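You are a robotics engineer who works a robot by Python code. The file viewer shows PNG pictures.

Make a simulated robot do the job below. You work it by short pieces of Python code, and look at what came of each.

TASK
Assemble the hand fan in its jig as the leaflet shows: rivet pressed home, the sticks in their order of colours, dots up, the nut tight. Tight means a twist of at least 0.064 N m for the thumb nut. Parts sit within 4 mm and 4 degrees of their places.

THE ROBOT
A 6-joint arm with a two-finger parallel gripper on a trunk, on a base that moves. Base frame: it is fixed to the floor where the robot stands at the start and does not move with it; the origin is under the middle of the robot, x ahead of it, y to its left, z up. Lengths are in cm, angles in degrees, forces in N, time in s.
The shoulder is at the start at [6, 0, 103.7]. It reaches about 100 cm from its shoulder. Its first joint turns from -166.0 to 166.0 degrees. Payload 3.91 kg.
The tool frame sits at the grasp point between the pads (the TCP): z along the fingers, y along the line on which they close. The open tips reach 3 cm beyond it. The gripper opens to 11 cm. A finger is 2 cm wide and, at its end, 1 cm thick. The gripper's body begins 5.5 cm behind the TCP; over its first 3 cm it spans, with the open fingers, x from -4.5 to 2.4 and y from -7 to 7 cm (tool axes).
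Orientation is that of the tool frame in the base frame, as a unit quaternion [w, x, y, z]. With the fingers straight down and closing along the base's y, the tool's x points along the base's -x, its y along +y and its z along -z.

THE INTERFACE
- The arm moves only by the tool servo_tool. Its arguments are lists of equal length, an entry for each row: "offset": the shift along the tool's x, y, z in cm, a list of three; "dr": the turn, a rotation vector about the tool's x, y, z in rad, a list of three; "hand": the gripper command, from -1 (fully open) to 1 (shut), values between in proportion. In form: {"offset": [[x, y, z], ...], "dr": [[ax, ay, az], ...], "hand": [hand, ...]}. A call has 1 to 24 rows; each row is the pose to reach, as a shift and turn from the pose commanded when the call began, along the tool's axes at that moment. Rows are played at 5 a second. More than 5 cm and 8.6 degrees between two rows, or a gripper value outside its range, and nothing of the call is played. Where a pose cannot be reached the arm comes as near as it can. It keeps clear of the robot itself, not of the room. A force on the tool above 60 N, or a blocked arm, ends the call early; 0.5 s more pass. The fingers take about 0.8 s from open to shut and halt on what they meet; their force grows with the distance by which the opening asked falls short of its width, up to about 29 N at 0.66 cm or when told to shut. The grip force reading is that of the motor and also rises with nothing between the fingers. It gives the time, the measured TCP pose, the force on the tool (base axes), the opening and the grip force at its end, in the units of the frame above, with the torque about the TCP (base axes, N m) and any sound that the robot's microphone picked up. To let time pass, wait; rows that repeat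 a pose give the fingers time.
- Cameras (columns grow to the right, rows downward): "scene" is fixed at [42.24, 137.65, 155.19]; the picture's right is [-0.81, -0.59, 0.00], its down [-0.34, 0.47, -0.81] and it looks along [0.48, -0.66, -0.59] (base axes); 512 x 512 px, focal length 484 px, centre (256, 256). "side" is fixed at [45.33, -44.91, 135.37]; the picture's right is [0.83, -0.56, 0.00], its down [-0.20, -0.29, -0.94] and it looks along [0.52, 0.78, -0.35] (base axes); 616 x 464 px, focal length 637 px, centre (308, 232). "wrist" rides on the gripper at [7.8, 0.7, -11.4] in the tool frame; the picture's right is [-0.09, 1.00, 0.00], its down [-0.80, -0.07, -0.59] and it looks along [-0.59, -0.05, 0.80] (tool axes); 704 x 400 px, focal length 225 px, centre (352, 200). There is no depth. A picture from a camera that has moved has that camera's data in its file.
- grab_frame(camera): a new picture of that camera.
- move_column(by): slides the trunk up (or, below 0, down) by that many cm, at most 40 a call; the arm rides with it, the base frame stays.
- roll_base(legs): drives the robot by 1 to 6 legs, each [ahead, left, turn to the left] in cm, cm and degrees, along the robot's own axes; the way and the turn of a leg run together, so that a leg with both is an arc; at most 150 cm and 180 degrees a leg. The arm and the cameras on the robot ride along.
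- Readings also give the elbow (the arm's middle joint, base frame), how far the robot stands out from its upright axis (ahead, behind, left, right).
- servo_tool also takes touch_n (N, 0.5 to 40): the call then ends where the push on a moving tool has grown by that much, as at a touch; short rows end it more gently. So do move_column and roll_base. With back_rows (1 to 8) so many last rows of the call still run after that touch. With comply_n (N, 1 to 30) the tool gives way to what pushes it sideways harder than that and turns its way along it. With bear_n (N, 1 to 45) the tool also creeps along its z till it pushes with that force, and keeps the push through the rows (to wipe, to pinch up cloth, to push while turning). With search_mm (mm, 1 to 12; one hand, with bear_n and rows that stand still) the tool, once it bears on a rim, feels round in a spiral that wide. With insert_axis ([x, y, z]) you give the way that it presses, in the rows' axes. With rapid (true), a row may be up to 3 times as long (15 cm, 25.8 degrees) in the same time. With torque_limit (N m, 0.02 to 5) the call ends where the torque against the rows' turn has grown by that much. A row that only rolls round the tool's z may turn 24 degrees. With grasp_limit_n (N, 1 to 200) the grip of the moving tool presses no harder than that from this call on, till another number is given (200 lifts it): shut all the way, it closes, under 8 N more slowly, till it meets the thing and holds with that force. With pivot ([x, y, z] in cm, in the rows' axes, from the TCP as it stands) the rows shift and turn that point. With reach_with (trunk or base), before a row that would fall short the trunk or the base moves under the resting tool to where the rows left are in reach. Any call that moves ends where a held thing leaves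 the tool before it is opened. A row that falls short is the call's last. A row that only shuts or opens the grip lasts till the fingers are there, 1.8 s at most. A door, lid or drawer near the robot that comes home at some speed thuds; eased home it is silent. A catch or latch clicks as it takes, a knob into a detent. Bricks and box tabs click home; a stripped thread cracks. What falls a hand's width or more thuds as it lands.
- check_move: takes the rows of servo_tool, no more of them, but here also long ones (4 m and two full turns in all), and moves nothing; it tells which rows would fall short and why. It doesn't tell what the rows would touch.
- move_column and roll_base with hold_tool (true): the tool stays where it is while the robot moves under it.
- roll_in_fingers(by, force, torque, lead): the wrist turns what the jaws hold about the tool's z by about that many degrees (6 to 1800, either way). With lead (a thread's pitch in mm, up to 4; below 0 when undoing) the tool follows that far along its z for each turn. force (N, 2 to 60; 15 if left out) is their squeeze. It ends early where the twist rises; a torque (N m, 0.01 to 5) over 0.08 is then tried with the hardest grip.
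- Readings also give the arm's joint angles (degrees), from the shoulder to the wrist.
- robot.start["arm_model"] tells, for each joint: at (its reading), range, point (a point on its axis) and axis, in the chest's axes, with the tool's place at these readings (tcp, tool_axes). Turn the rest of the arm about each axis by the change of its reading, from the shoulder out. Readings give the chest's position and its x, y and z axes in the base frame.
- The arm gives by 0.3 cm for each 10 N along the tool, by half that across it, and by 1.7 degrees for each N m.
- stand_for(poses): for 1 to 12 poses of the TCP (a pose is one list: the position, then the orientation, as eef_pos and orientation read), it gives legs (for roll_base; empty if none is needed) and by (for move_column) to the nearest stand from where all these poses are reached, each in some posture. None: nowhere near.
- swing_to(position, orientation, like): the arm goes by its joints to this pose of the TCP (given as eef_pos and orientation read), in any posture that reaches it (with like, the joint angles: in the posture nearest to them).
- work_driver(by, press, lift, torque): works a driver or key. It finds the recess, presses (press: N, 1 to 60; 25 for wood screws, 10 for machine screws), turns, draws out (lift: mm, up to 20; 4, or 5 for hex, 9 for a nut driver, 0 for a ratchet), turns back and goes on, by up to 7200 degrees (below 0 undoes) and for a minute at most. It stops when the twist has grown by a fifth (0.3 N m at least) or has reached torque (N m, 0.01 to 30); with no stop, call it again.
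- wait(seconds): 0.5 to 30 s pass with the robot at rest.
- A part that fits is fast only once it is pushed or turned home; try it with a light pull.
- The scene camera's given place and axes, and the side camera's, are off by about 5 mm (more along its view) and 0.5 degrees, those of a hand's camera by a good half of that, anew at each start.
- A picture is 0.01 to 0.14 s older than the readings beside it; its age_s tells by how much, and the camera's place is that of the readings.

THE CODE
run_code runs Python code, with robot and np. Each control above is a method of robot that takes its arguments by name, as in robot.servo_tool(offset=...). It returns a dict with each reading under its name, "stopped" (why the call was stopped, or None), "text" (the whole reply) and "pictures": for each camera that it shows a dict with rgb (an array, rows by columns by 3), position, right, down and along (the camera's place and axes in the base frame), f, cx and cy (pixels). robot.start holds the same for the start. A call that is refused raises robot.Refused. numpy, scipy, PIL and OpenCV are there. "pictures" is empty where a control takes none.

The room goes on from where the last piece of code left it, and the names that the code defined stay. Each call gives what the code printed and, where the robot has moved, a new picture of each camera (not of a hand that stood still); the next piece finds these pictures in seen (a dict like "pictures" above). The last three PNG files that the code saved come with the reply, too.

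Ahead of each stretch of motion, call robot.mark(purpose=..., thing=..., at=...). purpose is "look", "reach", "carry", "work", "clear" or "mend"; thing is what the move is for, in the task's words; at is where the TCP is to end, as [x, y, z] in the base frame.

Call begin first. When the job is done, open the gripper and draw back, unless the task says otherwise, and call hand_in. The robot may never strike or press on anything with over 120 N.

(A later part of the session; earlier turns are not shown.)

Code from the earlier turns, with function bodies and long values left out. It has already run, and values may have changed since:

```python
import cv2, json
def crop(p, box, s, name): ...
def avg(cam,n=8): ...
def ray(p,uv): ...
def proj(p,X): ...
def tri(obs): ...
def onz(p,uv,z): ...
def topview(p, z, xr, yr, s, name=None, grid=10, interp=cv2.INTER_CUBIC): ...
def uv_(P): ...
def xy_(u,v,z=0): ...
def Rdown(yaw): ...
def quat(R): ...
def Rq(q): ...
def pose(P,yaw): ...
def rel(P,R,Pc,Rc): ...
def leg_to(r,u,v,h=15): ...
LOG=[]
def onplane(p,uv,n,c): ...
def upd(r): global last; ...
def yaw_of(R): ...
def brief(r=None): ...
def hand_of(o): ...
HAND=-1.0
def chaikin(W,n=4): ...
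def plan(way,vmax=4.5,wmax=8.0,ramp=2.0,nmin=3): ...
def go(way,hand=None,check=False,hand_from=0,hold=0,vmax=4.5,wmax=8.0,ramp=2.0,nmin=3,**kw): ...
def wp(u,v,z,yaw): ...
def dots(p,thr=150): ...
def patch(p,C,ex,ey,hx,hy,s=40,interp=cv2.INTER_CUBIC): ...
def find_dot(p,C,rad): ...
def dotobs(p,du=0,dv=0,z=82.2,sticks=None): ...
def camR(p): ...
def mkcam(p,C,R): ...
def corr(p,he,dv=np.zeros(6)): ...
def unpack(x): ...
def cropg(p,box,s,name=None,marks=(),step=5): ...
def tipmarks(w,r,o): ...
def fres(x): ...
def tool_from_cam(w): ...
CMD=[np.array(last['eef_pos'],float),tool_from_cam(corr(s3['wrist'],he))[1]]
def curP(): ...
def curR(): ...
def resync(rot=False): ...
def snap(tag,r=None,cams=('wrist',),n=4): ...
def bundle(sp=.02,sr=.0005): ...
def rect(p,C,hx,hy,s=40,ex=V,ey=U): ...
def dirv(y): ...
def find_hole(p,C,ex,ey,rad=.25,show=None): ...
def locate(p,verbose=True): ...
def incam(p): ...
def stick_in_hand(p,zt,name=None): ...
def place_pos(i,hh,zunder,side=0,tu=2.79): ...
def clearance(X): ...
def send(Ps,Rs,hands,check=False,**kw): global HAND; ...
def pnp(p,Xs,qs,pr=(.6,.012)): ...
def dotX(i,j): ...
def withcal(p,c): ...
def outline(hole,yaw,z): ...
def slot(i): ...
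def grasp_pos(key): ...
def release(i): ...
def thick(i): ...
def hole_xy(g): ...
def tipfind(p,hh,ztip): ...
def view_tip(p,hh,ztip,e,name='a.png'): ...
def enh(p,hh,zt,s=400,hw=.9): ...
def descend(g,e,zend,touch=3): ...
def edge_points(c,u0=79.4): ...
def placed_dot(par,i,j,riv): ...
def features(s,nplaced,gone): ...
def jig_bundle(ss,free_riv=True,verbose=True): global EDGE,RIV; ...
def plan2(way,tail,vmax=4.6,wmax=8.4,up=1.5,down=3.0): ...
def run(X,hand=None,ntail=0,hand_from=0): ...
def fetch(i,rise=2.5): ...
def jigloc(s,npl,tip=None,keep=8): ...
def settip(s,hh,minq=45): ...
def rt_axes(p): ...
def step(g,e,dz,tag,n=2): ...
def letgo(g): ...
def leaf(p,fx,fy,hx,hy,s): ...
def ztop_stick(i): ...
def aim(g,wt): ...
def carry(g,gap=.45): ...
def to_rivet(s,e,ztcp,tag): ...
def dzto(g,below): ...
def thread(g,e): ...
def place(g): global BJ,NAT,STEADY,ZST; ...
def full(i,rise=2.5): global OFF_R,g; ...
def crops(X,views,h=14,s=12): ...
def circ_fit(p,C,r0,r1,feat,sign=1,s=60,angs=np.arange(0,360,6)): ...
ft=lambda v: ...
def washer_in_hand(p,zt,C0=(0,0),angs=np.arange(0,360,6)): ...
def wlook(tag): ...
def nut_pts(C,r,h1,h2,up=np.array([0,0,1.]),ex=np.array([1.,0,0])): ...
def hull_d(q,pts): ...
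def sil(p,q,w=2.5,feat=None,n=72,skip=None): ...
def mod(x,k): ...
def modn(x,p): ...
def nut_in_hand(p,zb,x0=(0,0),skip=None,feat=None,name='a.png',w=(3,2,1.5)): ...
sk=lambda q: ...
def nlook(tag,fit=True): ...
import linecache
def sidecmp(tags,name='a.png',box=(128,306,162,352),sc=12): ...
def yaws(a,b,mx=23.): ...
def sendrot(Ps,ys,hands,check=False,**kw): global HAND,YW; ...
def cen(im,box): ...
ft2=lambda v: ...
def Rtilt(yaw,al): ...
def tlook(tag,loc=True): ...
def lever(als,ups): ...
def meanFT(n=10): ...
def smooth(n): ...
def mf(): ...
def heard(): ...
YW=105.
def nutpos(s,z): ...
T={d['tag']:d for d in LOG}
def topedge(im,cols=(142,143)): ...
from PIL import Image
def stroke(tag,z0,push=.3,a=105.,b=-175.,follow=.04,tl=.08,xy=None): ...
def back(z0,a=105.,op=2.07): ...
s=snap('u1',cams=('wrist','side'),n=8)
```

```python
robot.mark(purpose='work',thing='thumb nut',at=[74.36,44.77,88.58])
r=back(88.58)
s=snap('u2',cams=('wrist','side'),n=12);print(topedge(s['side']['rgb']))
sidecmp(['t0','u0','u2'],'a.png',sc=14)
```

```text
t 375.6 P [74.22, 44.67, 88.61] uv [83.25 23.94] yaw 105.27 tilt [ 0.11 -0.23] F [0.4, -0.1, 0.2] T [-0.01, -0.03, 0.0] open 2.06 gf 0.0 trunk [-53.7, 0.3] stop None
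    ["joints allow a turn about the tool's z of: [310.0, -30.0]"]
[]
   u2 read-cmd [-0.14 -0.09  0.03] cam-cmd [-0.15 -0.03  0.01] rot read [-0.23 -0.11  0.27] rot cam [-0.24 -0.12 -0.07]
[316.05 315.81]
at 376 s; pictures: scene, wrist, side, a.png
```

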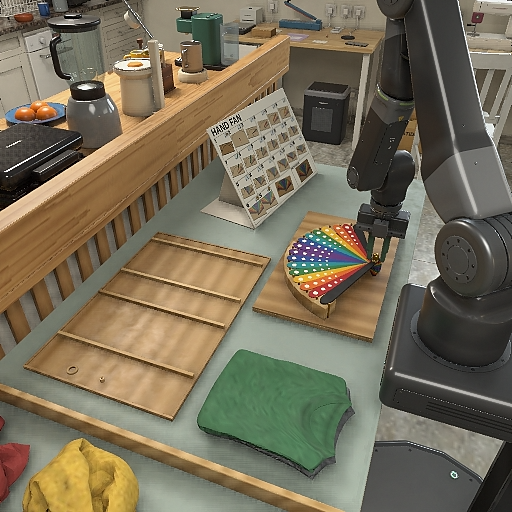

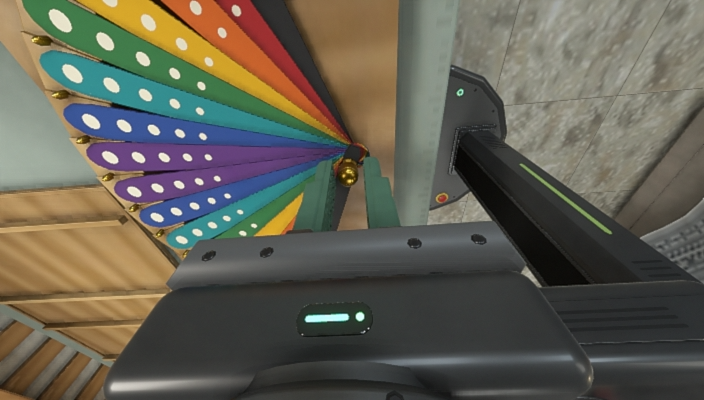

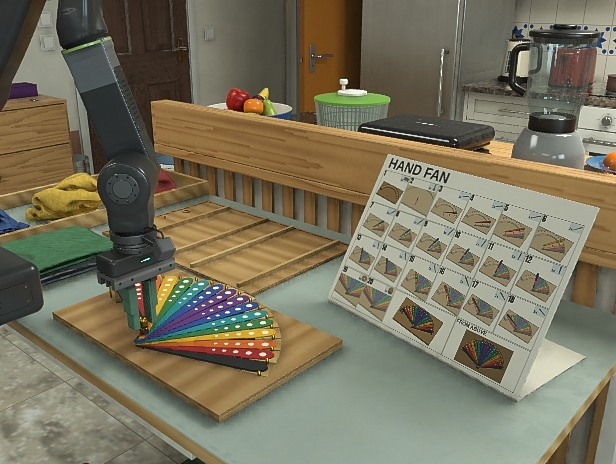

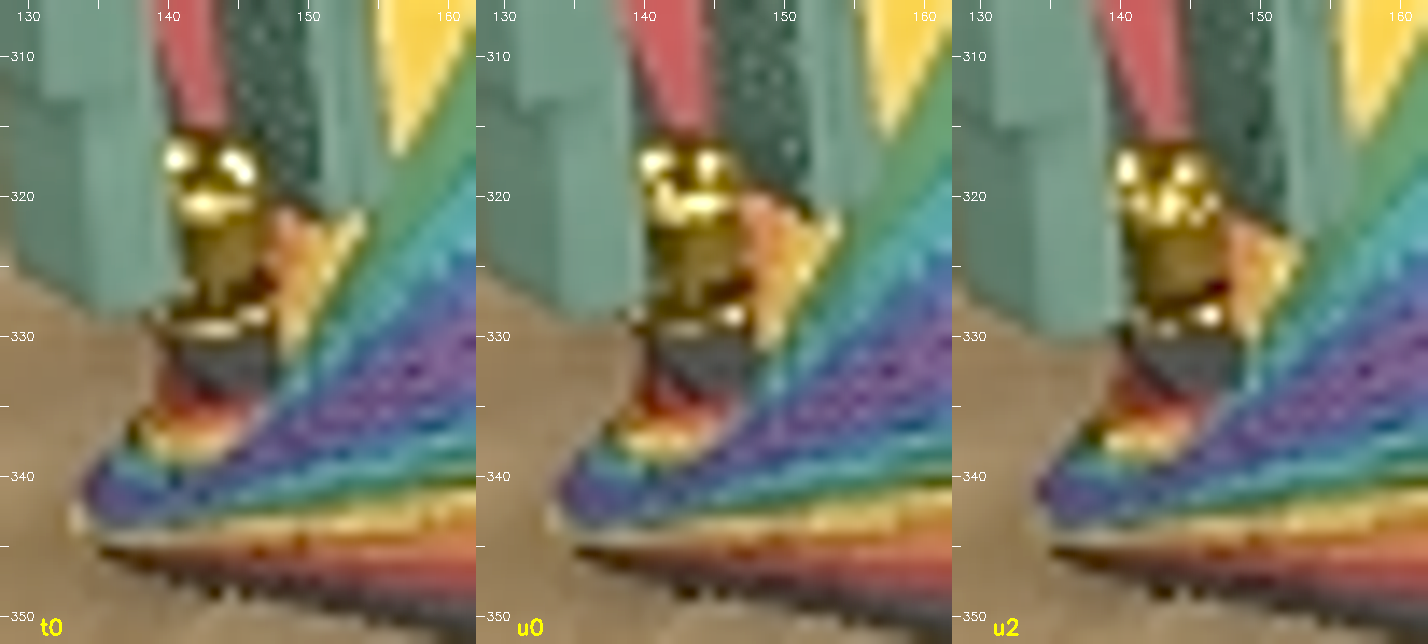

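```python
T={d['tag']:d for d in LOG}
for k in ['u0','u2']:
    s=T[k];jigloc(s,16)
out=[]
for k in ['t0','u0','u2']:
    out.append(cropg(T[k]['wrist'],(329,140,373,192),11))
Image.fromarray((np.clip(np.hstack(out)/220,0,1)**.7*255).astype(np.uint8)).save('a.png')
```

```text
jig u0 n 0 12 40 true-cmd [-0.01 -0.03 -0.07] rot [-0.16  0.26 -0.15] rivet in tool [0.08  0.036 2.979]
   jig u2 n 0 12 41 true-cmd [-0.08 -0.12 -0.1 ] rot [-0.31 -0.11  0.05] rivet in tool [ 0.    -0.035  2.773]
at 376 s; pictures: a.png
```

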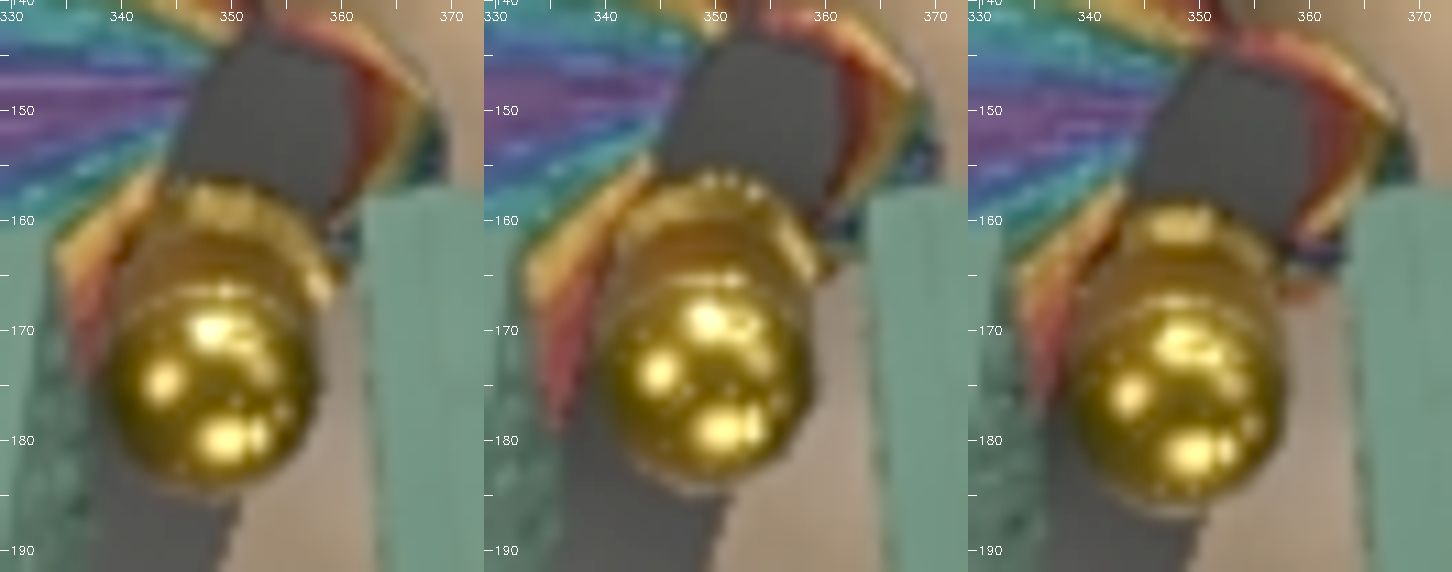

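```python
def stroke(z0,push=.3,a=105.,b=-175.,follow=.1,tl=.08,xy=None):
    xy=CMD[0][:2].copy() if xy is None else np.asarray(xy)
    ys=yaws(a,b);n=len(ys)
    Ps=[np.r_[xy,z0]];Y=[a];H=[1]
    if abs(z0-CMD[0][2])>.02 or np.abs(xy-CMD[0][:2]).max()>.02: Ps=Ps*2;Y=Y*2;H=[HAND,1]
    Ps+=[np.r_[xy,z0-push*.6]]+[np.r_[xy,z0-push-follow*(i+1)/n] for i in range(n)]
    Y+=[a]+list(ys)
    Ps+= [Ps[-1]]*3;Y+=[b]*3;H+=[1]*(len(Ps)-len(H))
    r=sendrot(Ps,Y,H,torque_limit=tl)
    brief();print('mean F tool',mf(),heard())
    return r
robot.mark(purpose='work',thing='thumb nut',at=[74.36,44.77,88.3])
r=stroke(88.70)
s=snap('u3',cams=('wrist','side'),n=8)
if not r['stopped'] and not heard():
    r=back(88.58)
    s=snap('u4',cams=('wrist','side'),n=12);print(topedge(s['side']['rgb']));jigloc(s,16)
    T={d['tag']:d for d in LOG}
    sidecmp(['u0','u2','u4'],'a.png',sc=14)
    Image.fromarray((np.clip(np.hstack([cropg(T[k]['wrist'],(329,140,373,192),11) for k in ['u0','u2','u4']])/220,0,1)**.7*255).astype(np.uint8)).save('b.png')
```

```text
t 379.9 P [74.32, 44.65, 88.7] uv [83.34 23.89] yaw -174.96 tilt [0. 0.] F [1.0, 0.5, 10.5] T [0.01, -0.01, 0.04] open 1.35 gf 28.7 trunk [-53.7, 0.3] stop None
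    ['mean force: [-0.02, 0.28, 10.34]', "joints allow a turn about the tool's z of: [30.0, -310.0]"]
mean F tool [  0.004  -0.281 -10.34 ] []
   u3 read-cmd [-0.04 -0.12  0.4 ] cam-cmd [-0.02  0.02  0.37] rot read [0.   0.   0.04] rot cam [ 0.02 -0.21 -0.2 ]
t 383.9 P [74.35, 44.66, 88.83] uv [83.38 23.9 ] yaw 105.27 tilt [ 0.09 -0.07] F [1.1, 0.1, -0.1] T [0.01, 0.01, -0.01] open 2.04 gf 0.0 trunk [-53.7, 0.3] stop None
    ["joints allow a turn about the tool's z of: [310.0, -30.0]"]
[]
   u4 read-cmd [-0.01 -0.11  0.25] cam-cmd [-0.03  0.11  0.13] rot read [-0.07 -0.09  0.27] rot cam [-0.06  0.08 -0.01]
[315.96 315.97]
   jig u4 n 0 12 40 true-cmd [-0.   -0.14  0.04] rot [-0.14  0.08 -0.08] rivet in tool [-0.031  0.027  2.91 ]
at 384 s; pictures: scene, wrist, side, a.png, b.png
```

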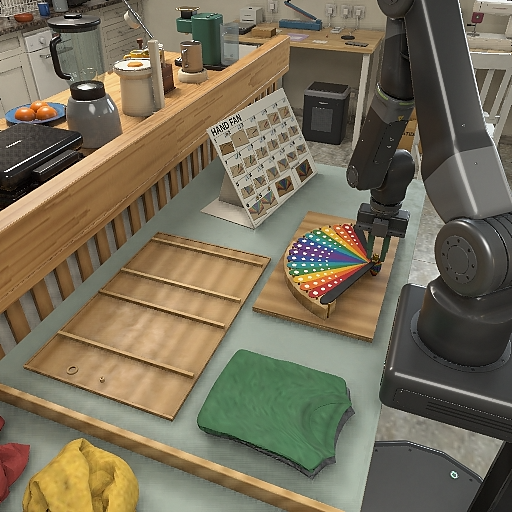

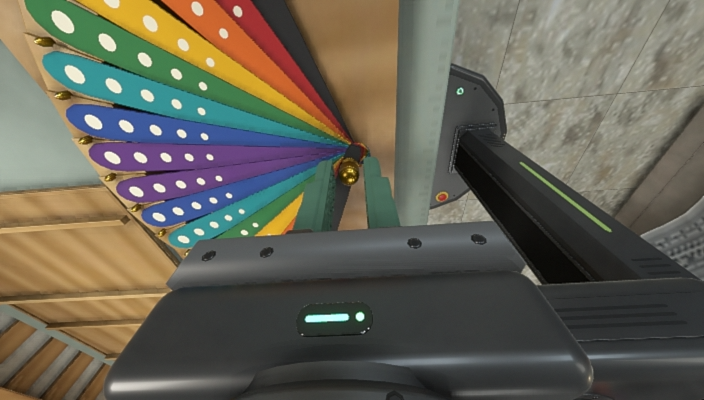

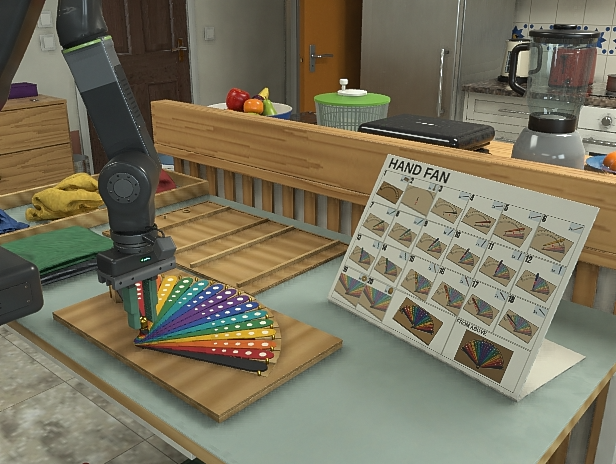

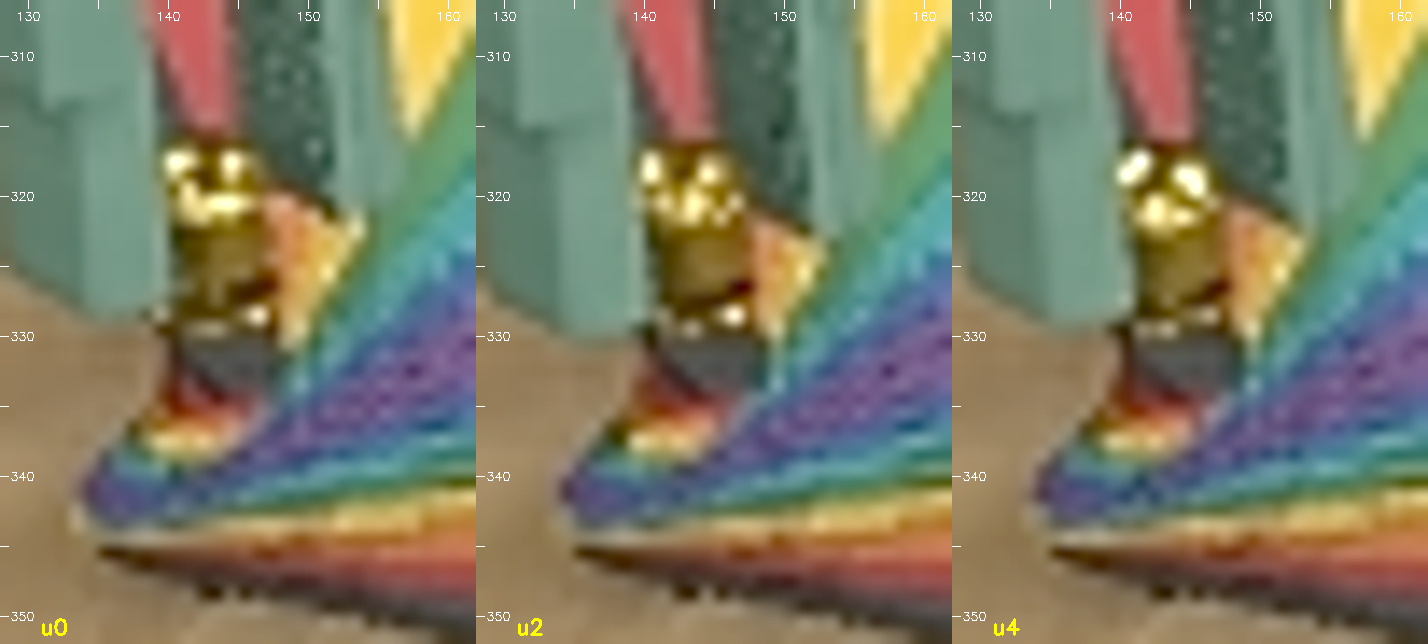

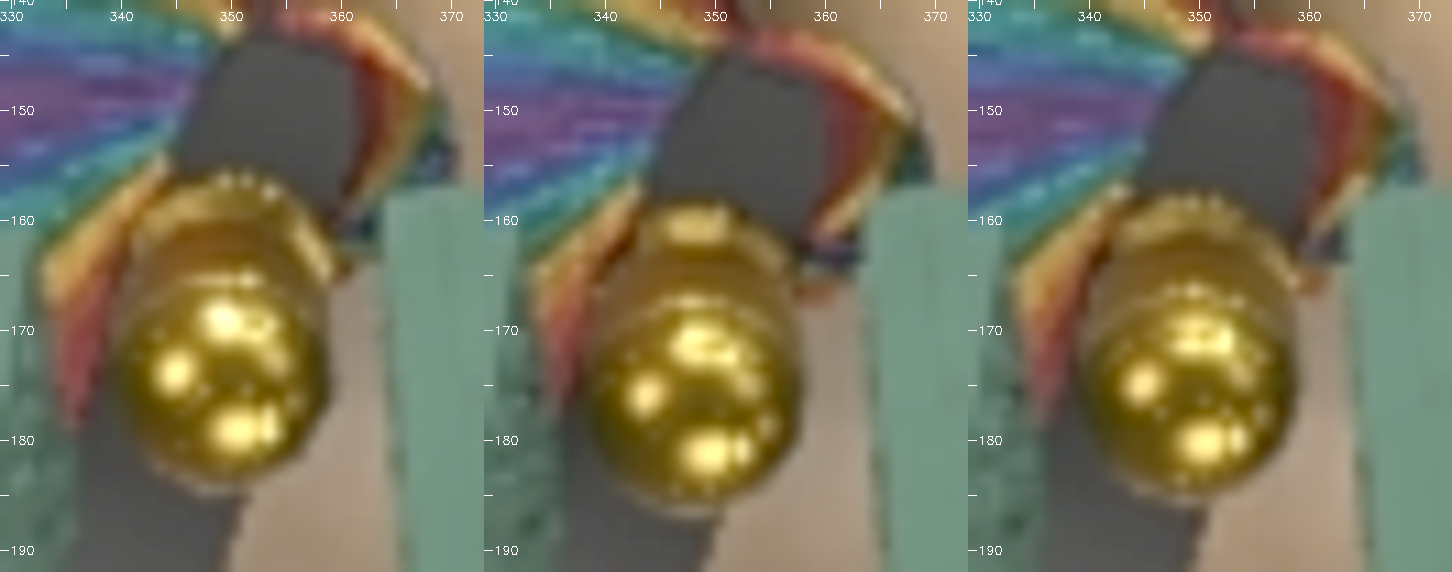

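```python
T={d['tag']:d for d in LOG}
def tri(k,ref=None):
    s=T[k];z=s['riv_tool'][2]+.3
    x,res,n=nutpos(s,z)
    d=x-s['riv_tool'][:2];te=topedge(s['side']['rgb']).mean()
    return d,te,res,n
for k in ['t0','t3','u0','u2','u4']:
    if 'riv_tool' not in T[k]: continue
    d,te,res,n=tri(k)
    # tool x = -v ; a nut lower by dz looks shifted in the wrist picture
    cam=np.array([7.8,.7,-11.4]);zc=T[k]['riv_tool'][2]+.3-1.0
    kx=(cam[0])/(zc-cam[2])
    # apparent dx = -dv + kx*(-dz)
    A=np.array([[-1,-kx],[-.46/.166,-.89/.166]]);b=np.array([d[0]-.04,te-315.2])
    print(k,d.round(3),round(te,2),round(res,2),n,'dv,dz',np.linalg.solve(A,b).round(3))
```

```text
t0 [ 0.001 -0.029] 315.13 0.78 29 dv,dz [ 0.044 -0.01 ]
t3 [0.043 0.002] 315.32 1.28 29 dv,dz [ 0.014 -0.03 ]
u0 [0.044 0.001] 315.31 1.19 29 dv,dz [ 0.011 -0.026]
u2 [ 0.075 -0.022] 315.93 0.76 29 dv,dz [ 0.063 -0.169]
u4 [ 0.115 -0.007] 315.97 1.08 29 dv,dz [ 0.01  -0.148]
at 384 s; pictures: none, as the robot has not moved
```

```python
fr=[robot.grab_frame(camera='side') for i in range(6)]
print(fr[0].keys());print(fr[0]['text'])
for f in fr: print(f.get('time_s'),f.get('force'),f.get('ft_torque'))
print(np.std([d['r']['ft_torque'] for d in LOG[-60:]],0))
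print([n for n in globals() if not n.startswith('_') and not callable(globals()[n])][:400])
print([d['tag'] for d in LOG][:60])
```

```text
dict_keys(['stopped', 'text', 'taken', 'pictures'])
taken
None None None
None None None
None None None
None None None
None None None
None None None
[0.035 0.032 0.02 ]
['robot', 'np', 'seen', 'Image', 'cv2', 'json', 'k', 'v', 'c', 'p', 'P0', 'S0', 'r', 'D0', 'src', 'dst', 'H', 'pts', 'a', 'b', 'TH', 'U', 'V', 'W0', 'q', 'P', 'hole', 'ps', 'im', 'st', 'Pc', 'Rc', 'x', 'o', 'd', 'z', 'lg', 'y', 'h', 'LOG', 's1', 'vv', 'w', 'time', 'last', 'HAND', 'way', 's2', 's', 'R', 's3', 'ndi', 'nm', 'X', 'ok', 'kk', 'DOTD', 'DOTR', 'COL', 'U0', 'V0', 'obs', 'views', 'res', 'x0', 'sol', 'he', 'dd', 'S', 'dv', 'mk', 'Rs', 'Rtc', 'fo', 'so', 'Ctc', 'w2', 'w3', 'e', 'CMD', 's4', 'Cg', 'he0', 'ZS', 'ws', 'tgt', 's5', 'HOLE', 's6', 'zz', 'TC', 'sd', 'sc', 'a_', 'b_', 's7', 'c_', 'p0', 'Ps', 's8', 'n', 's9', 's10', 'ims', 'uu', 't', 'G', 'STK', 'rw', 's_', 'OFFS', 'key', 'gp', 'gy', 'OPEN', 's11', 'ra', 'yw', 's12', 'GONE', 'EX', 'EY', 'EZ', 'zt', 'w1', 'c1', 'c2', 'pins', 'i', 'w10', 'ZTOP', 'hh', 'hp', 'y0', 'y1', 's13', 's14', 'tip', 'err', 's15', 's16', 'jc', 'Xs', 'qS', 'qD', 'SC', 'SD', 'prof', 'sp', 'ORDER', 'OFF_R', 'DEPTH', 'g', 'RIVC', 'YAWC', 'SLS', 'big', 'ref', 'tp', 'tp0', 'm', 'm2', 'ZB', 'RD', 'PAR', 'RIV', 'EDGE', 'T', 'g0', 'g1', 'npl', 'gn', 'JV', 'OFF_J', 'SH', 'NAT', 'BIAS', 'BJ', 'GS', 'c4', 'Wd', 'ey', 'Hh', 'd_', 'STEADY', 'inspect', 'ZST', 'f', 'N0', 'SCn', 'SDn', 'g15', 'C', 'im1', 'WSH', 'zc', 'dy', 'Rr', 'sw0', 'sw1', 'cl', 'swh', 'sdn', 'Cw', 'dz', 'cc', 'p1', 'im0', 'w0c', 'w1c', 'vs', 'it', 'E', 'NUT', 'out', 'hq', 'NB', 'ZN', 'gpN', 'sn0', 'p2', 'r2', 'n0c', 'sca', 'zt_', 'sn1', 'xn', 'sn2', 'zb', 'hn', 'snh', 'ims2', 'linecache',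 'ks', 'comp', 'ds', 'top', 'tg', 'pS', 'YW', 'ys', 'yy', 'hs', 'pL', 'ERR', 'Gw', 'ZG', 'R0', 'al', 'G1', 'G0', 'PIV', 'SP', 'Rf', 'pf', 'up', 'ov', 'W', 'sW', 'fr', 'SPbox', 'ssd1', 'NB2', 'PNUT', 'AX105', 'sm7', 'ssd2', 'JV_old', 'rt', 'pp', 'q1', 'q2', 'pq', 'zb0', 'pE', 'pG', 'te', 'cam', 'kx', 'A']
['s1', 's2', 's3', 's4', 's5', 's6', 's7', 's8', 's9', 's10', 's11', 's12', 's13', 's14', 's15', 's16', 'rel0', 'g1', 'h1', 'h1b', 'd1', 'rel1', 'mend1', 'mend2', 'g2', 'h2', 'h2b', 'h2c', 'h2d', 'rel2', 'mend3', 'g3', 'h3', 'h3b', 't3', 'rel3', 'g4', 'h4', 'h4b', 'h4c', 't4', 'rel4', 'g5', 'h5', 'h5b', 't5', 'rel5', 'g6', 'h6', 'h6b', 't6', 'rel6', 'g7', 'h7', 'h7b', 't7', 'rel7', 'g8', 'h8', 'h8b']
at 384 s; pictures: none, as the robot has not moved
```

```python
T={}
for d in LOG: T.setdefault(d['tag'],d)
for k in ['s3','s4','s5','s6','s7','s8','s9','s10','s11','mend1','mend2','mend3']:
    r=T[k]['r'];print(k,r.get('time_s'),r.get('eef_pos'),r.get('force'),r.get('opening'),r.get('grip_force'),r.get('stopped'),[l for l in r.get('text','').split('\n') if 'heard' in l or 'mean' in l])
out=[cropg(T[k]['wrist'],(312,100,392,200),5) for k in ['s3','s4','s6','s7']]
out2=[cropg(T[k]['wrist'],(312,100,392,200),5) for k in ['s8','s9','s10','s11']]
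Image.fromarray(np.vstack([np.hstack(out),np.hstack(out2)])).save('a.png')
p=avg('side',12)[0]
Image.fromarray(cv2.resize(p['rgb'][150:400,325:600],None,fx=5,fy=5,interpolation=cv2.INTER_CUBIC)).save('b.png')
ks=[k for k in linecache.cache if 'def ' in ''.join(linecache.cache[k][2] if len(linecache.cache[k])>2 else []) and 'site-packages' not in k and 'lib/python' not in k]
print(len(ks),ks[:5])
```

```text
s3 10.2 [105.4, 102.03, 104.08] [-0.7, -0.5, 0.0] 3.05 0.0 None []
s4 11.7 [109.02, 107.14, 89.91] [-0.2, -0.5, -0.3] 2.42 0.1 None []
s5 14.0 [109.12, 107.39, 84.98] [-0.6, 0.8, 0.5] 0.33 29.0 None ['mean force: [0.15, 0.23, 0.07]']
s6 19.2 [74.54, 44.34, 87.38] [0.9, 0.0, 0.3] 0.33 28.8 None []
s7 19.9 [74.51, 44.61, 86.17] [-0.2, -0.4, 0.0] 0.33 28.1 None []
s8 21.5 [74.57, 44.63, 85.8] [-0.3, -1.2, 0.5] 0.33 29.0 stopped in row 5: the force on the tool changed by as much as was asked; the commanded pose now lies on the row's line, as far along as the tool got []
s9 25.1 [74.5, 44.43, 84.7] [-1.3, 1.6, 2.5] 0.33 29.1 stopped in row 6: it sank and bears again, or is held from two sides; the commanded pose is now the measured one ['mean force: [0.26, -0.92, 10.4]', 'heard: snap']
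s10 25.8 [74.5, 44.43, 84.7] [-2.5, -2.0, -5.2] 0.33 28.4 None ['mean force: [-2.84, -2.29, -4.78]']
s11 31.6 [112.72, 73.77, 86.11] [0.1, 0.0, 0.0] 2.63 0.0 None []
mend1 56.2 [74.44, 44.66, 86.57] [0.1, 0.5, 0.5] 1.57 0.0 None []
mend2 58.5 [74.35, 44.61, 86.5] [-1.1, -0.2, 16.7] 0.29 28.8 None []
mend3 75.4 [74.42, 44.75, 86.38] [0.8, 0.7, 0.1] 1.57 0.0 None []
63 ['code1', 'code2', 'code3', 'code4', 'code5']
at 384 s; pictures: a.png, b.png
```

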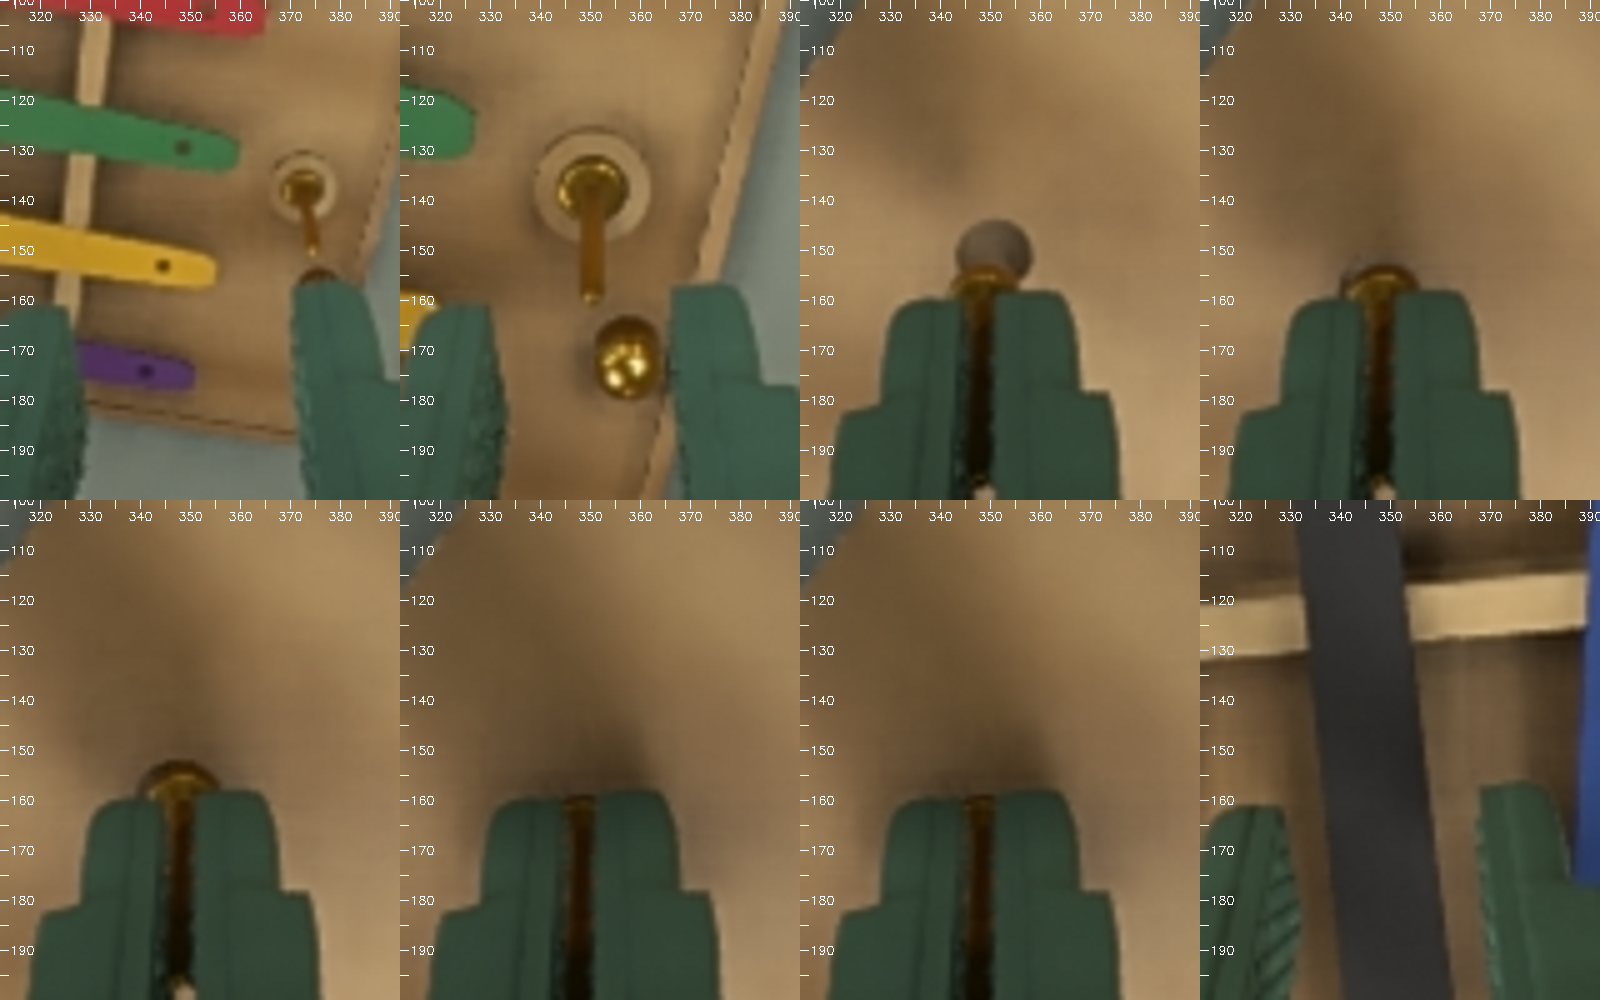

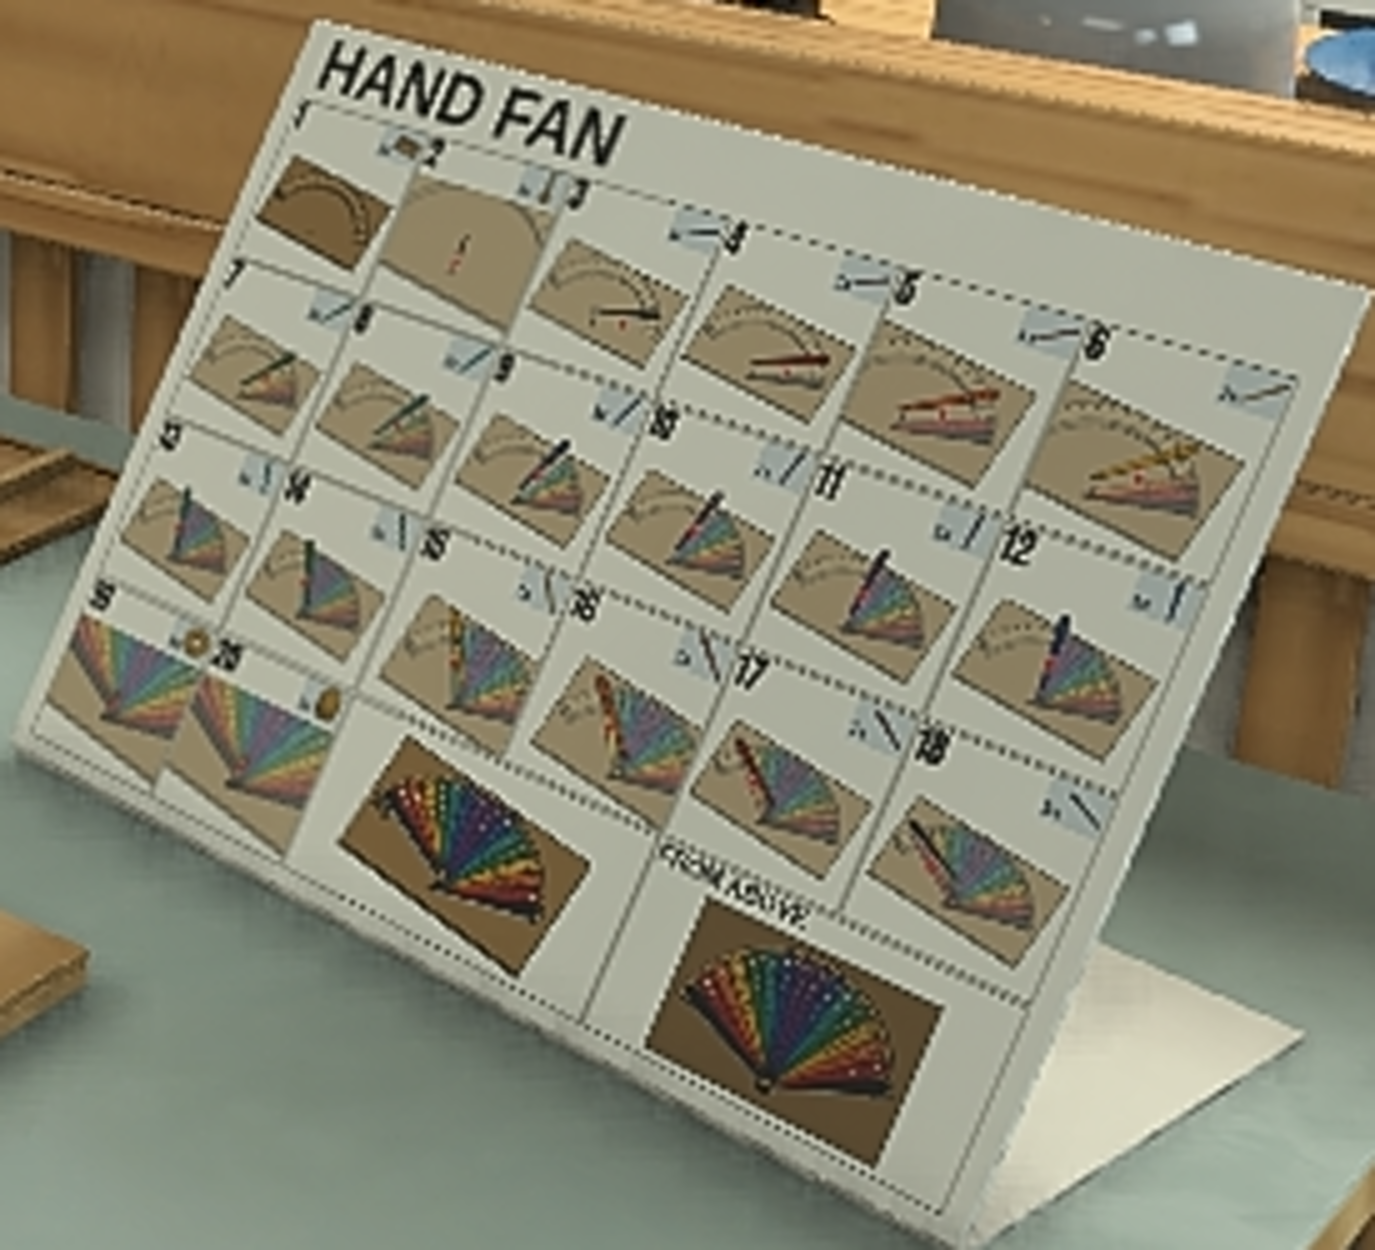

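```python
tags=[d['tag'] for d in LOG]
i0=tags.index('nh3')-3
for d in LOG[i0:]:
    r=d['r'];print(d['tag'],r.get('time_s'),r.get('eef_pos'),'cmd',d['cmd'][0].round(2),round(yaw_of(d['cmd'][1])),'F',r.get('force'),'T',r.get('ft_torque'),r.get('opening'),r.get('grip_force'),(r.get('stopped') or '')[:30],[l for l in r.get('text','').split('\n') if 'heard' in l or 'mean' in l])
```

```text
n2 278.5 [113.5, 104.72, 83.73] cmd [113.66 104.62  83.69] 105 F [0.2, 0.9, 0.7] T [-0.05, 0.0, -0.03] 1.39 7.6  ['mean force: [-0.09, -0.11, 0.28]']
nh 284.2 [74.38, 44.78, 89.72] cmd [74.37 44.79 89.59] 95 F [-0.3, -0.2, -0.2] T [-0.02, 0.0, 0.02] 1.36 14.0  []
nh2 284.9 [74.27, 44.7, 89.31] cmd [74.35 44.84 89.14] 95 F [0.0, 0.2, 0.0] T [0.0, -0.01, 0.0] 1.36 13.4  []
nh3 286.6 [74.36, 44.85, 88.96] cmd [74.31 44.87 88.79] 95 F [0.0, -0.1, -1.2] T [0.0, 0.03, 0.02] 1.38 14.0 stopped in row 6: the force on ['heard: pop']
nh4 287.6 [74.19, 44.79, 88.71] cmd [74.31 44.87 88.49] 95 F [-0.7, 0.2, 5.9] T [0.0, -0.01, -0.03] 1.38 13.8  ['mean force: [-0.07, -0.15, 6.24]']
nh5 288.8 [74.24, 44.78, 88.71] cmd [74.31 44.87 88.19] 95 F [-1.0, 0.7, 13.7] T [-0.04, -0.03, -0.01] 1.34 29.4  ['mean force: [-0.55, -0.34, 13.69]']
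nh6 289.9 [74.23, 44.84, 88.49] cmd [74.27 44.76 87.84] 95 F [-0.3, -0.4, 14.4] T [-0.01, -0.02, -0.01] 1.34 28.6  ['mean force: [-0.4, 0.18, 13.92]']
nh7 291.0 [74.09, 44.93, 88.44] cmd [74.31 44.84 88.36] 95 F [0.8, 0.2, -0.1] T [0.02, 0.01, 0.04] 2.03 0.2  []
np1 293.8 [74.22, 44.6, 90.14] cmd [74.29 44.6  89.31] 95 F [0.0, 0.7, 23.0] T [0.03, 0.02, 0.01] 0.0 22.8  ['mean force: [-0.13, 0.37, 23.27]']
np2 294.9 [74.36, 44.7, 90.15] cmd [74.36 44.72 88.86] 95 F [-0.8, -1.4, 35.7] T [-0.01, 0.07, 0.02] 0.0 22.4  ['mean force: [-1.11, -0.03, 35.2]']
nr1 296.9 [74.27, 44.75, 89.02] cmd [74.36 44.75 88.73] 95 F [-0.2, -0.3, -1.3] T [0.03, 0.02, -0.02] 2.29 0.1  []
nr2 298.8 [74.33, 44.67, 89.2] cmd [74.36 44.75 89.07] 95 F [0.5, -0.5, -1.0] T [0.01, -0.02, 0.0] 1.32 29.3  ['mean force: [0.17, 0.2, -0.86]']
nr3 301.2 [74.17, 44.68, 89.23] cmd [74.36 44.75 89.03] 131 F [0.1, 0.3, -1.3] T [0.01, -0.02, 0.01] 1.32 28.4  ['mean force: [-0.33, -0.28, -1.09]']
nr4 305.7 [74.09, 44.75, 88.68] cmd [74.36 44.75 88.7 ] -170 F [-0.5, -0.8, -1.2] T [0.01, -0.01, -0.02] 2.13 0.1  []
nr5 309.6 [74.26, 44.76, 88.85] cmd [74.36 44.75 88.54] 95 F [0.0, -0.2, 7.7] T [-0.04, -0.01, 0.02] 1.39 29.2  []
nr6 310.6 [74.22, 44.72, 89.18] cmd [74.36 44.75 89.04] 95 F [0.2, 0.2, -0.7] T [-0.03, 0.03, 0.02] 1.39 28.7  ['mean force: [-0.55, -0.01, -1.46]']
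c0 313.2 [74.84, 45.84, 88.41] cmd [74.91 45.69 88.37] 60 F [0.0, 0.4, 0.5] T [-0.03, 0.0, -0.02] 2.19 0.0  []
c1 315.0 [74.97, 45.95, 88.35] cmd [75.1  45.91 88.26] 60 F [0.7, 0.6, -0.1] T [0.07, -0.02, -0.02] 1.41 28.9  ['mean force: [0.33, 1.08, -0.29]']
c2 316.1 [74.96, 46.09, 88.27] cmd [75.15 46.01 88.11] 60 F [1.2, 0.9, 2.1] T [0.09, -0.06, 0.01] 1.41 28.8  ['mean force: [1.15, 0.39, 1.1]']
c3 317.4 [75.09, 46.32, 88.14] cmd [75.29 46.24 87.87] 60 F [-0.7, 1.2, 3.8] T [0.03, 0.08, -0.01] 1.41 29.1  ['mean force: [-0.92, 0.72, 3.61]']
c4 318.1 [75.01, 46.23, 88.44] cmd [75.29 46.24 88.27] 60 F [0.9, 0.3, 0.2] T [0.04, -0.05, -0.01] 1.41 28.9  []
c5 319.2 [74.94, 45.99, 88.82] cmd [75.15 45.99 88.51] 60 F [-0.4, 0.3, -0.2] T [0.0, 0.01, 0.03] 1.41 29.3  ['mean force: [-0.11, -0.11, -0.39]']
sd0 322.0 [75.48, 35.55, 84.89] cmd [75.62 35.6  84.61] 105 F [0.5, -0.3, 3.9] T [-0.03, -0.01, 0.01] 1.41 28.6  []
sd1 323.1 [75.56, 35.7, 84.87] cmd [75.62 35.6  84.75] 105 F [-1.2, 0.2, 0.0] T [0.0, -0.02, 0.02] 2.37 0.1  ['mean force: [0.11, 0.38, 0.33]']
m5 325.4 [74.43, 44.62, 88.47] cmd [74.38 44.73 88.48] 105 F [0.3, 0.2, 0.5] T [-0.02, -0.01, -0.05] 1.61 0.1  []
m6 326.6 [74.43, 44.64, 88.52] cmd [74.38 44.73 88.48] 105 F [-1.6, 0.1, 0.0] T [0.02, 0.06, 0.03] 0.31 28.9  ['mean force: [-0.15, 0.34, -0.09]', 'heard: snap']
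m7 328.7 [74.23, 44.72, 88.56] cmd [74.38 44.73 88.48] 105 F [0.4, 0.1, -0.2] T [0.01, -0.01, 0.0] 2.37 0.1  ['mean force: [-0.32, 0.23, -0.8]']
sd2 331.5 [75.55, 35.61, 84.78] cmd [75.63 35.58 84.67] 105 F [0.2, 0.2, 0.1] T [0.02, 0.0, -0.01] 2.79 0.1  []
sd3 333.1 [75.55, 35.64, 84.79] cmd [75.63 35.58 84.67] 105 F [0.2, -0.1, -0.4] T [-0.01, -0.02, 0.0] 1.44 8.4  ['mean force: [-0.06, 0.07, 0.06]']
nk0 335.8 [74.2, 44.81, 89.72] cmd [74.39 44.72 89.49] 105 F [0.5, 1.3, -0.3] T [0.01, -0.03, -0.01] 1.44 8.0  []
nk1 336.7 [74.24, 44.65, 89.34] cmd [74.4  44.71 89.19] 105 F [0.7, -0.1, 0.5] T [0.01, -0.03, 0.02] 1.44 8.0  []
nk2 337.7 [74.36, 44.75, 89.21] cmd [74.39 44.78 89.03] 105 F [0.2, 0.3, 0.0] T [0.0, -0.03, 0.0] 1.44 8.2  []
nk3 338.3 [74.21, 44.78, 89.19] cmd [74.35 44.77 88.98] 105 F [0.3, 0.3, -0.4] T [-0.01, 0.0, -0.02] 1.44 8.2  ['heard: pop']
nk4 339.2 [74.18, 44.78, 89.4] cmd [74.35 44.77 89.28] 105 F [-0.3, -0.9, -0.6] T [-0.01, 0.01, 0.01] 1.4 26.1  []
nk5 340.9 [75.16, 45.07, 89.15] cmd [75.4  45.   88.68] 105 F [0.0, -0.5, 11.5] T [-0.02, 0.13, -0.02] 1.4 26.3  ['mean force: [0.15, 0.11, 11.6]', 'heard: snap']
nk6 344.0 [76.24, 45.37, 88.77] cmd [76.42 45.27 88.63] 105 F [0.3, -1.2, 0.4] T [-0.02, -0.04, -0.01] 1.4 25.8  []
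nk7 347.0 [75.96, 45.16, 88.78] cmd [76.08 45.18 88.63] 105 F [-0.8, 0.1, 0.0] T [0.02, -0.01, 0.0] 1.4 26.1  ['heard: pop']
nk8 348.9 [75.29, 44.89, 89.14] cmd [75.45 45.01 88.68] 105 F [0.5, 0.4, 12.2] T [-0.04, 0.07, -0.04] 1.4 26.1  ['mean force: [0.59, -0.07, 11.56]', 'heard: snap']
nk9 350.6 [74.28, 44.68, 89.43] cmd [74.37 44.76 89.26] 105 F [-0.7, -0.5, 0.6] T [0.03, -0.01, 0.0] 1.44 8.7  []
nk10 351.3 [74.29, 44.62, 89.26] cmd [74.33 44.77 89.13] 105 F [-0.7, -0.3, -0.6] T [0.0, 0.0, 0.0] 1.44 8.8  []
nk11 351.9 [74.36, 44.74, 89.24] cmd [74.33 44.79 89.07] 105 F [-0.4, 0.1, -1.1] T [0.01, 0.0, 0.0] 1.44 9.2  []
nk12 352.9 [74.34, 44.77, 89.23] cmd [74.33 44.79 89.07] 105 F [0.7, 0.1, 1.0] T [0.0, 0.0, -0.04] 1.85 0.0  ['mean force: [-0.14, -0.18, 0.02]']
t0 353.9 [74.12, 44.61, 88.98] cmd [74.33 44.76 88.83] 105 F [0.0, -0.4, 0.4] T [-0.02, 0.0, 0.0] 1.85 0.0  []
t1 356.0 [74.24, 44.78, 89.0] cmd [74.36 44.76 88.83] 105 F [0.3, 0.1, 2.0] T [-0.03, 0.01, -0.01] 1.47 3.1  ['mean force: [0.02, 0.04, 1.97]', 'heard: pop']
t2 359.7 [74.27, 44.76, 88.87] cmd [74.36 44.76 88.55] -175 F [-0.7, -0.7, 8.8] T [-0.02, -0.03, 0.03] 1.42 29.0  ['mean force: [0.19, -0.17, 7.91]']
e1 362.1 [74.26, 44.8, 88.12] cmd [74.36 44.76 87.79] 173 F [-0.3, 0.0, 1.6] T [0.03, 0.03, -0.02] 2.09 0.1  ['mean force: [0.03, -0.28, 1.15]']
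e2 363.4 [74.27, 44.8, 88.04] cmd [74.36 44.76 87.19] 173 F [-0.6, -1.3, 19.9] T [0.19, 0.01, 0.02] 2.06 0.0  ['mean force: [-0.79, -1.11, 19.93]']
t3 367.0 [74.37, 44.77, 88.96] cmd [74.36 44.76 88.76] 105 F [-0.1, 0.1, -0.6] T [0.01, 0.02, -0.03] 2.07 0.0  []
u0 367.0 [74.37, 44.77, 88.96] cmd [74.36 44.76 88.76] 105 F [-0.1, 0.1, -0.6] T [0.01, 0.02, -0.03] 2.07 0.0  []
u1 371.4 [74.26, 44.68, 88.73] cmd [74.36 44.76 88.42] -175 F [0.5, -0.1, 4.9] T [-0.04, 0.04, -0.01] 1.35 29.1  ['mean force: [-0.56, -0.06, 4.38]']
u2 375.6 [74.22, 44.67, 88.61] cmd [74.36 44.76 88.58] 105 F [0.4, -0.1, 0.2] T [-0.01, -0.03, 0.0] 2.06 0.0  []
u3 379.9 [74.32, 44.65, 88.7] cmd [74.36 44.76 88.3 ] -175 F [1.0, 0.5, 10.5] T [0.01, -0.01, 0.04] 1.35 28.7  ['mean force: [-0.02, 0.28, 10.34]']
u4 383.9 [74.35, 44.66, 88.83] cmd [74.36 44.76 88.58] 105 F [1.1, 0.1, -0.1] T [0.01, 0.01, -0.01] 2.04 0.0  []
at 384 s; pictures: none, as the robot has not moved
```

```python
def meas(tag):
    s=snap(tag,cams=('wrist','side'),n=12);jigloc(s,16);T[tag]=s
    d,te,res,n=tri(tag);zc=s['riv_tool'][2]+.3-1.0;kx=7.8/(zc+11.4)
    A=np.array([[-1,-kx],[-.46/.166,-.89/.166]]);b=np.array([d[0]-.04,te-315.2])
    print('   NUT',tag,d.round(3),round(te,2),'dv,dz',np.linalg.solve(A,b).round(3));return s
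def wcmp(ks,name='b.png'):
    Image.fromarray((np.clip(np.hstack([cropg(T[k]['wrist'],(329,140,373,192),9) for k in ks])/220,0,1)**.7*255).astype(np.uint8)).save(name)
T={d['tag']:d for d in LOG}
robot.mark(purpose='work',thing='thumb nut',at=[74.36,44.77,88.2])
ks=['u0','u4']
for i,z in enumerate([88.58,88.52]):
    r=stroke(z,push=.26,b=-200.,follow=.06,tl=.06)
    if r['stopped'] or heard(): break
    r=back(z-.06)
    meas('v%d'%i);ks.append('v%d'%i)
    if heard(): break
sidecmp(ks,'a.png',sc=11);wcmp(ks)
```

```text
t 388.5 P [74.32, 44.66, 88.6] uv [83.35 23.9 ] yaw 159.96 tilt [-0.09  0.13] F [0.8, -0.1, 8.4] T [0.02, 0.01, 0.01] open 1.35 gf 29.1 trunk [-53.7, 0.3] stop None
    ['mean force: [-0.04, 0.01, 7.05]', "joints allow a turn about the tool's z of: [0.0, -340.0]"]
mean F tool [-0.041  0.004 -7.05 ] []
t 392.8 P [74.28, 44.83, 88.69] uv [83.35 24.08] yaw 105.11 tilt [-0.04  0.32] F [0.4, 0.6, -0.5] T [-0.02, -0.02, 0.0] open 2.06 gf 0.1 trunk [-53.7, 0.3] stop None
    ["joints allow a turn about the tool's z of: [310.0, -30.0]"]
[]
   v0 read-cmd [-0.08  0.06  0.17] cam-cmd [ 0.09  0.05 -0.1 ] rot read [0.32 0.04 0.11] rot cam [0.04 0.05 0.08]
   jig v0 n 0 12 40 true-cmd [ 0.08 -0.13 -0.08] rot [-0.05  0.14  0.31] rivet in tool [-0.035  0.104  2.738]
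   NUT v0 [0.163 0.019] 316.12 dv,dz [-0.033 -0.155]
t 397.3 P [74.27, 44.72, 88.51] uv [83.31 23.97] yaw 160.08 tilt [ 0.21 -0.15] F [0.2, 0.8, 6.6] T [0.06, -0.02, 0.01] open 1.36 gf 29.5 trunk [-53.7, 0.3] stop None
    ['mean force: [0.7, 0.87, 7.31]', "joints allow a turn about the tool's z of: [0.0, -340.0]"]
mean F tool [ 0.36  -1.057 -7.31 ] []
t 401.5 P [74.11, 44.7, 88.61] uv [83.15 24.  ] yaw 105.21 tilt [ 0.18 -0.14] F [0.9, -0.7, 0.4] T [0.0, -0.01, 0.04] open 2.06 gf 0.0 trunk [-53.7, 0.3] stop None
    ["joints allow a turn about the tool's z of: [310.0, -30.0]"]
[]
   v1 read-cmd [-0.25 -0.06  0.15] cam-cmd [-0.1   0.08 -0.08] rot read [-0.14 -0.18  0.21] rot cam [-0.05 -0.2   0.05]
   jig v1 n 0 12 40 true-cmd [-0.04 -0.07 -0.08] rot [-0.17 -0.09 -0.12] rivet in tool [0.045 0.017 2.676]
   NUT v1 [0.22  0.016] 316.5 dv,dz [-0.056 -0.214]
at 402 s; pictures: scene, wrist, side, a.png, b.png
```

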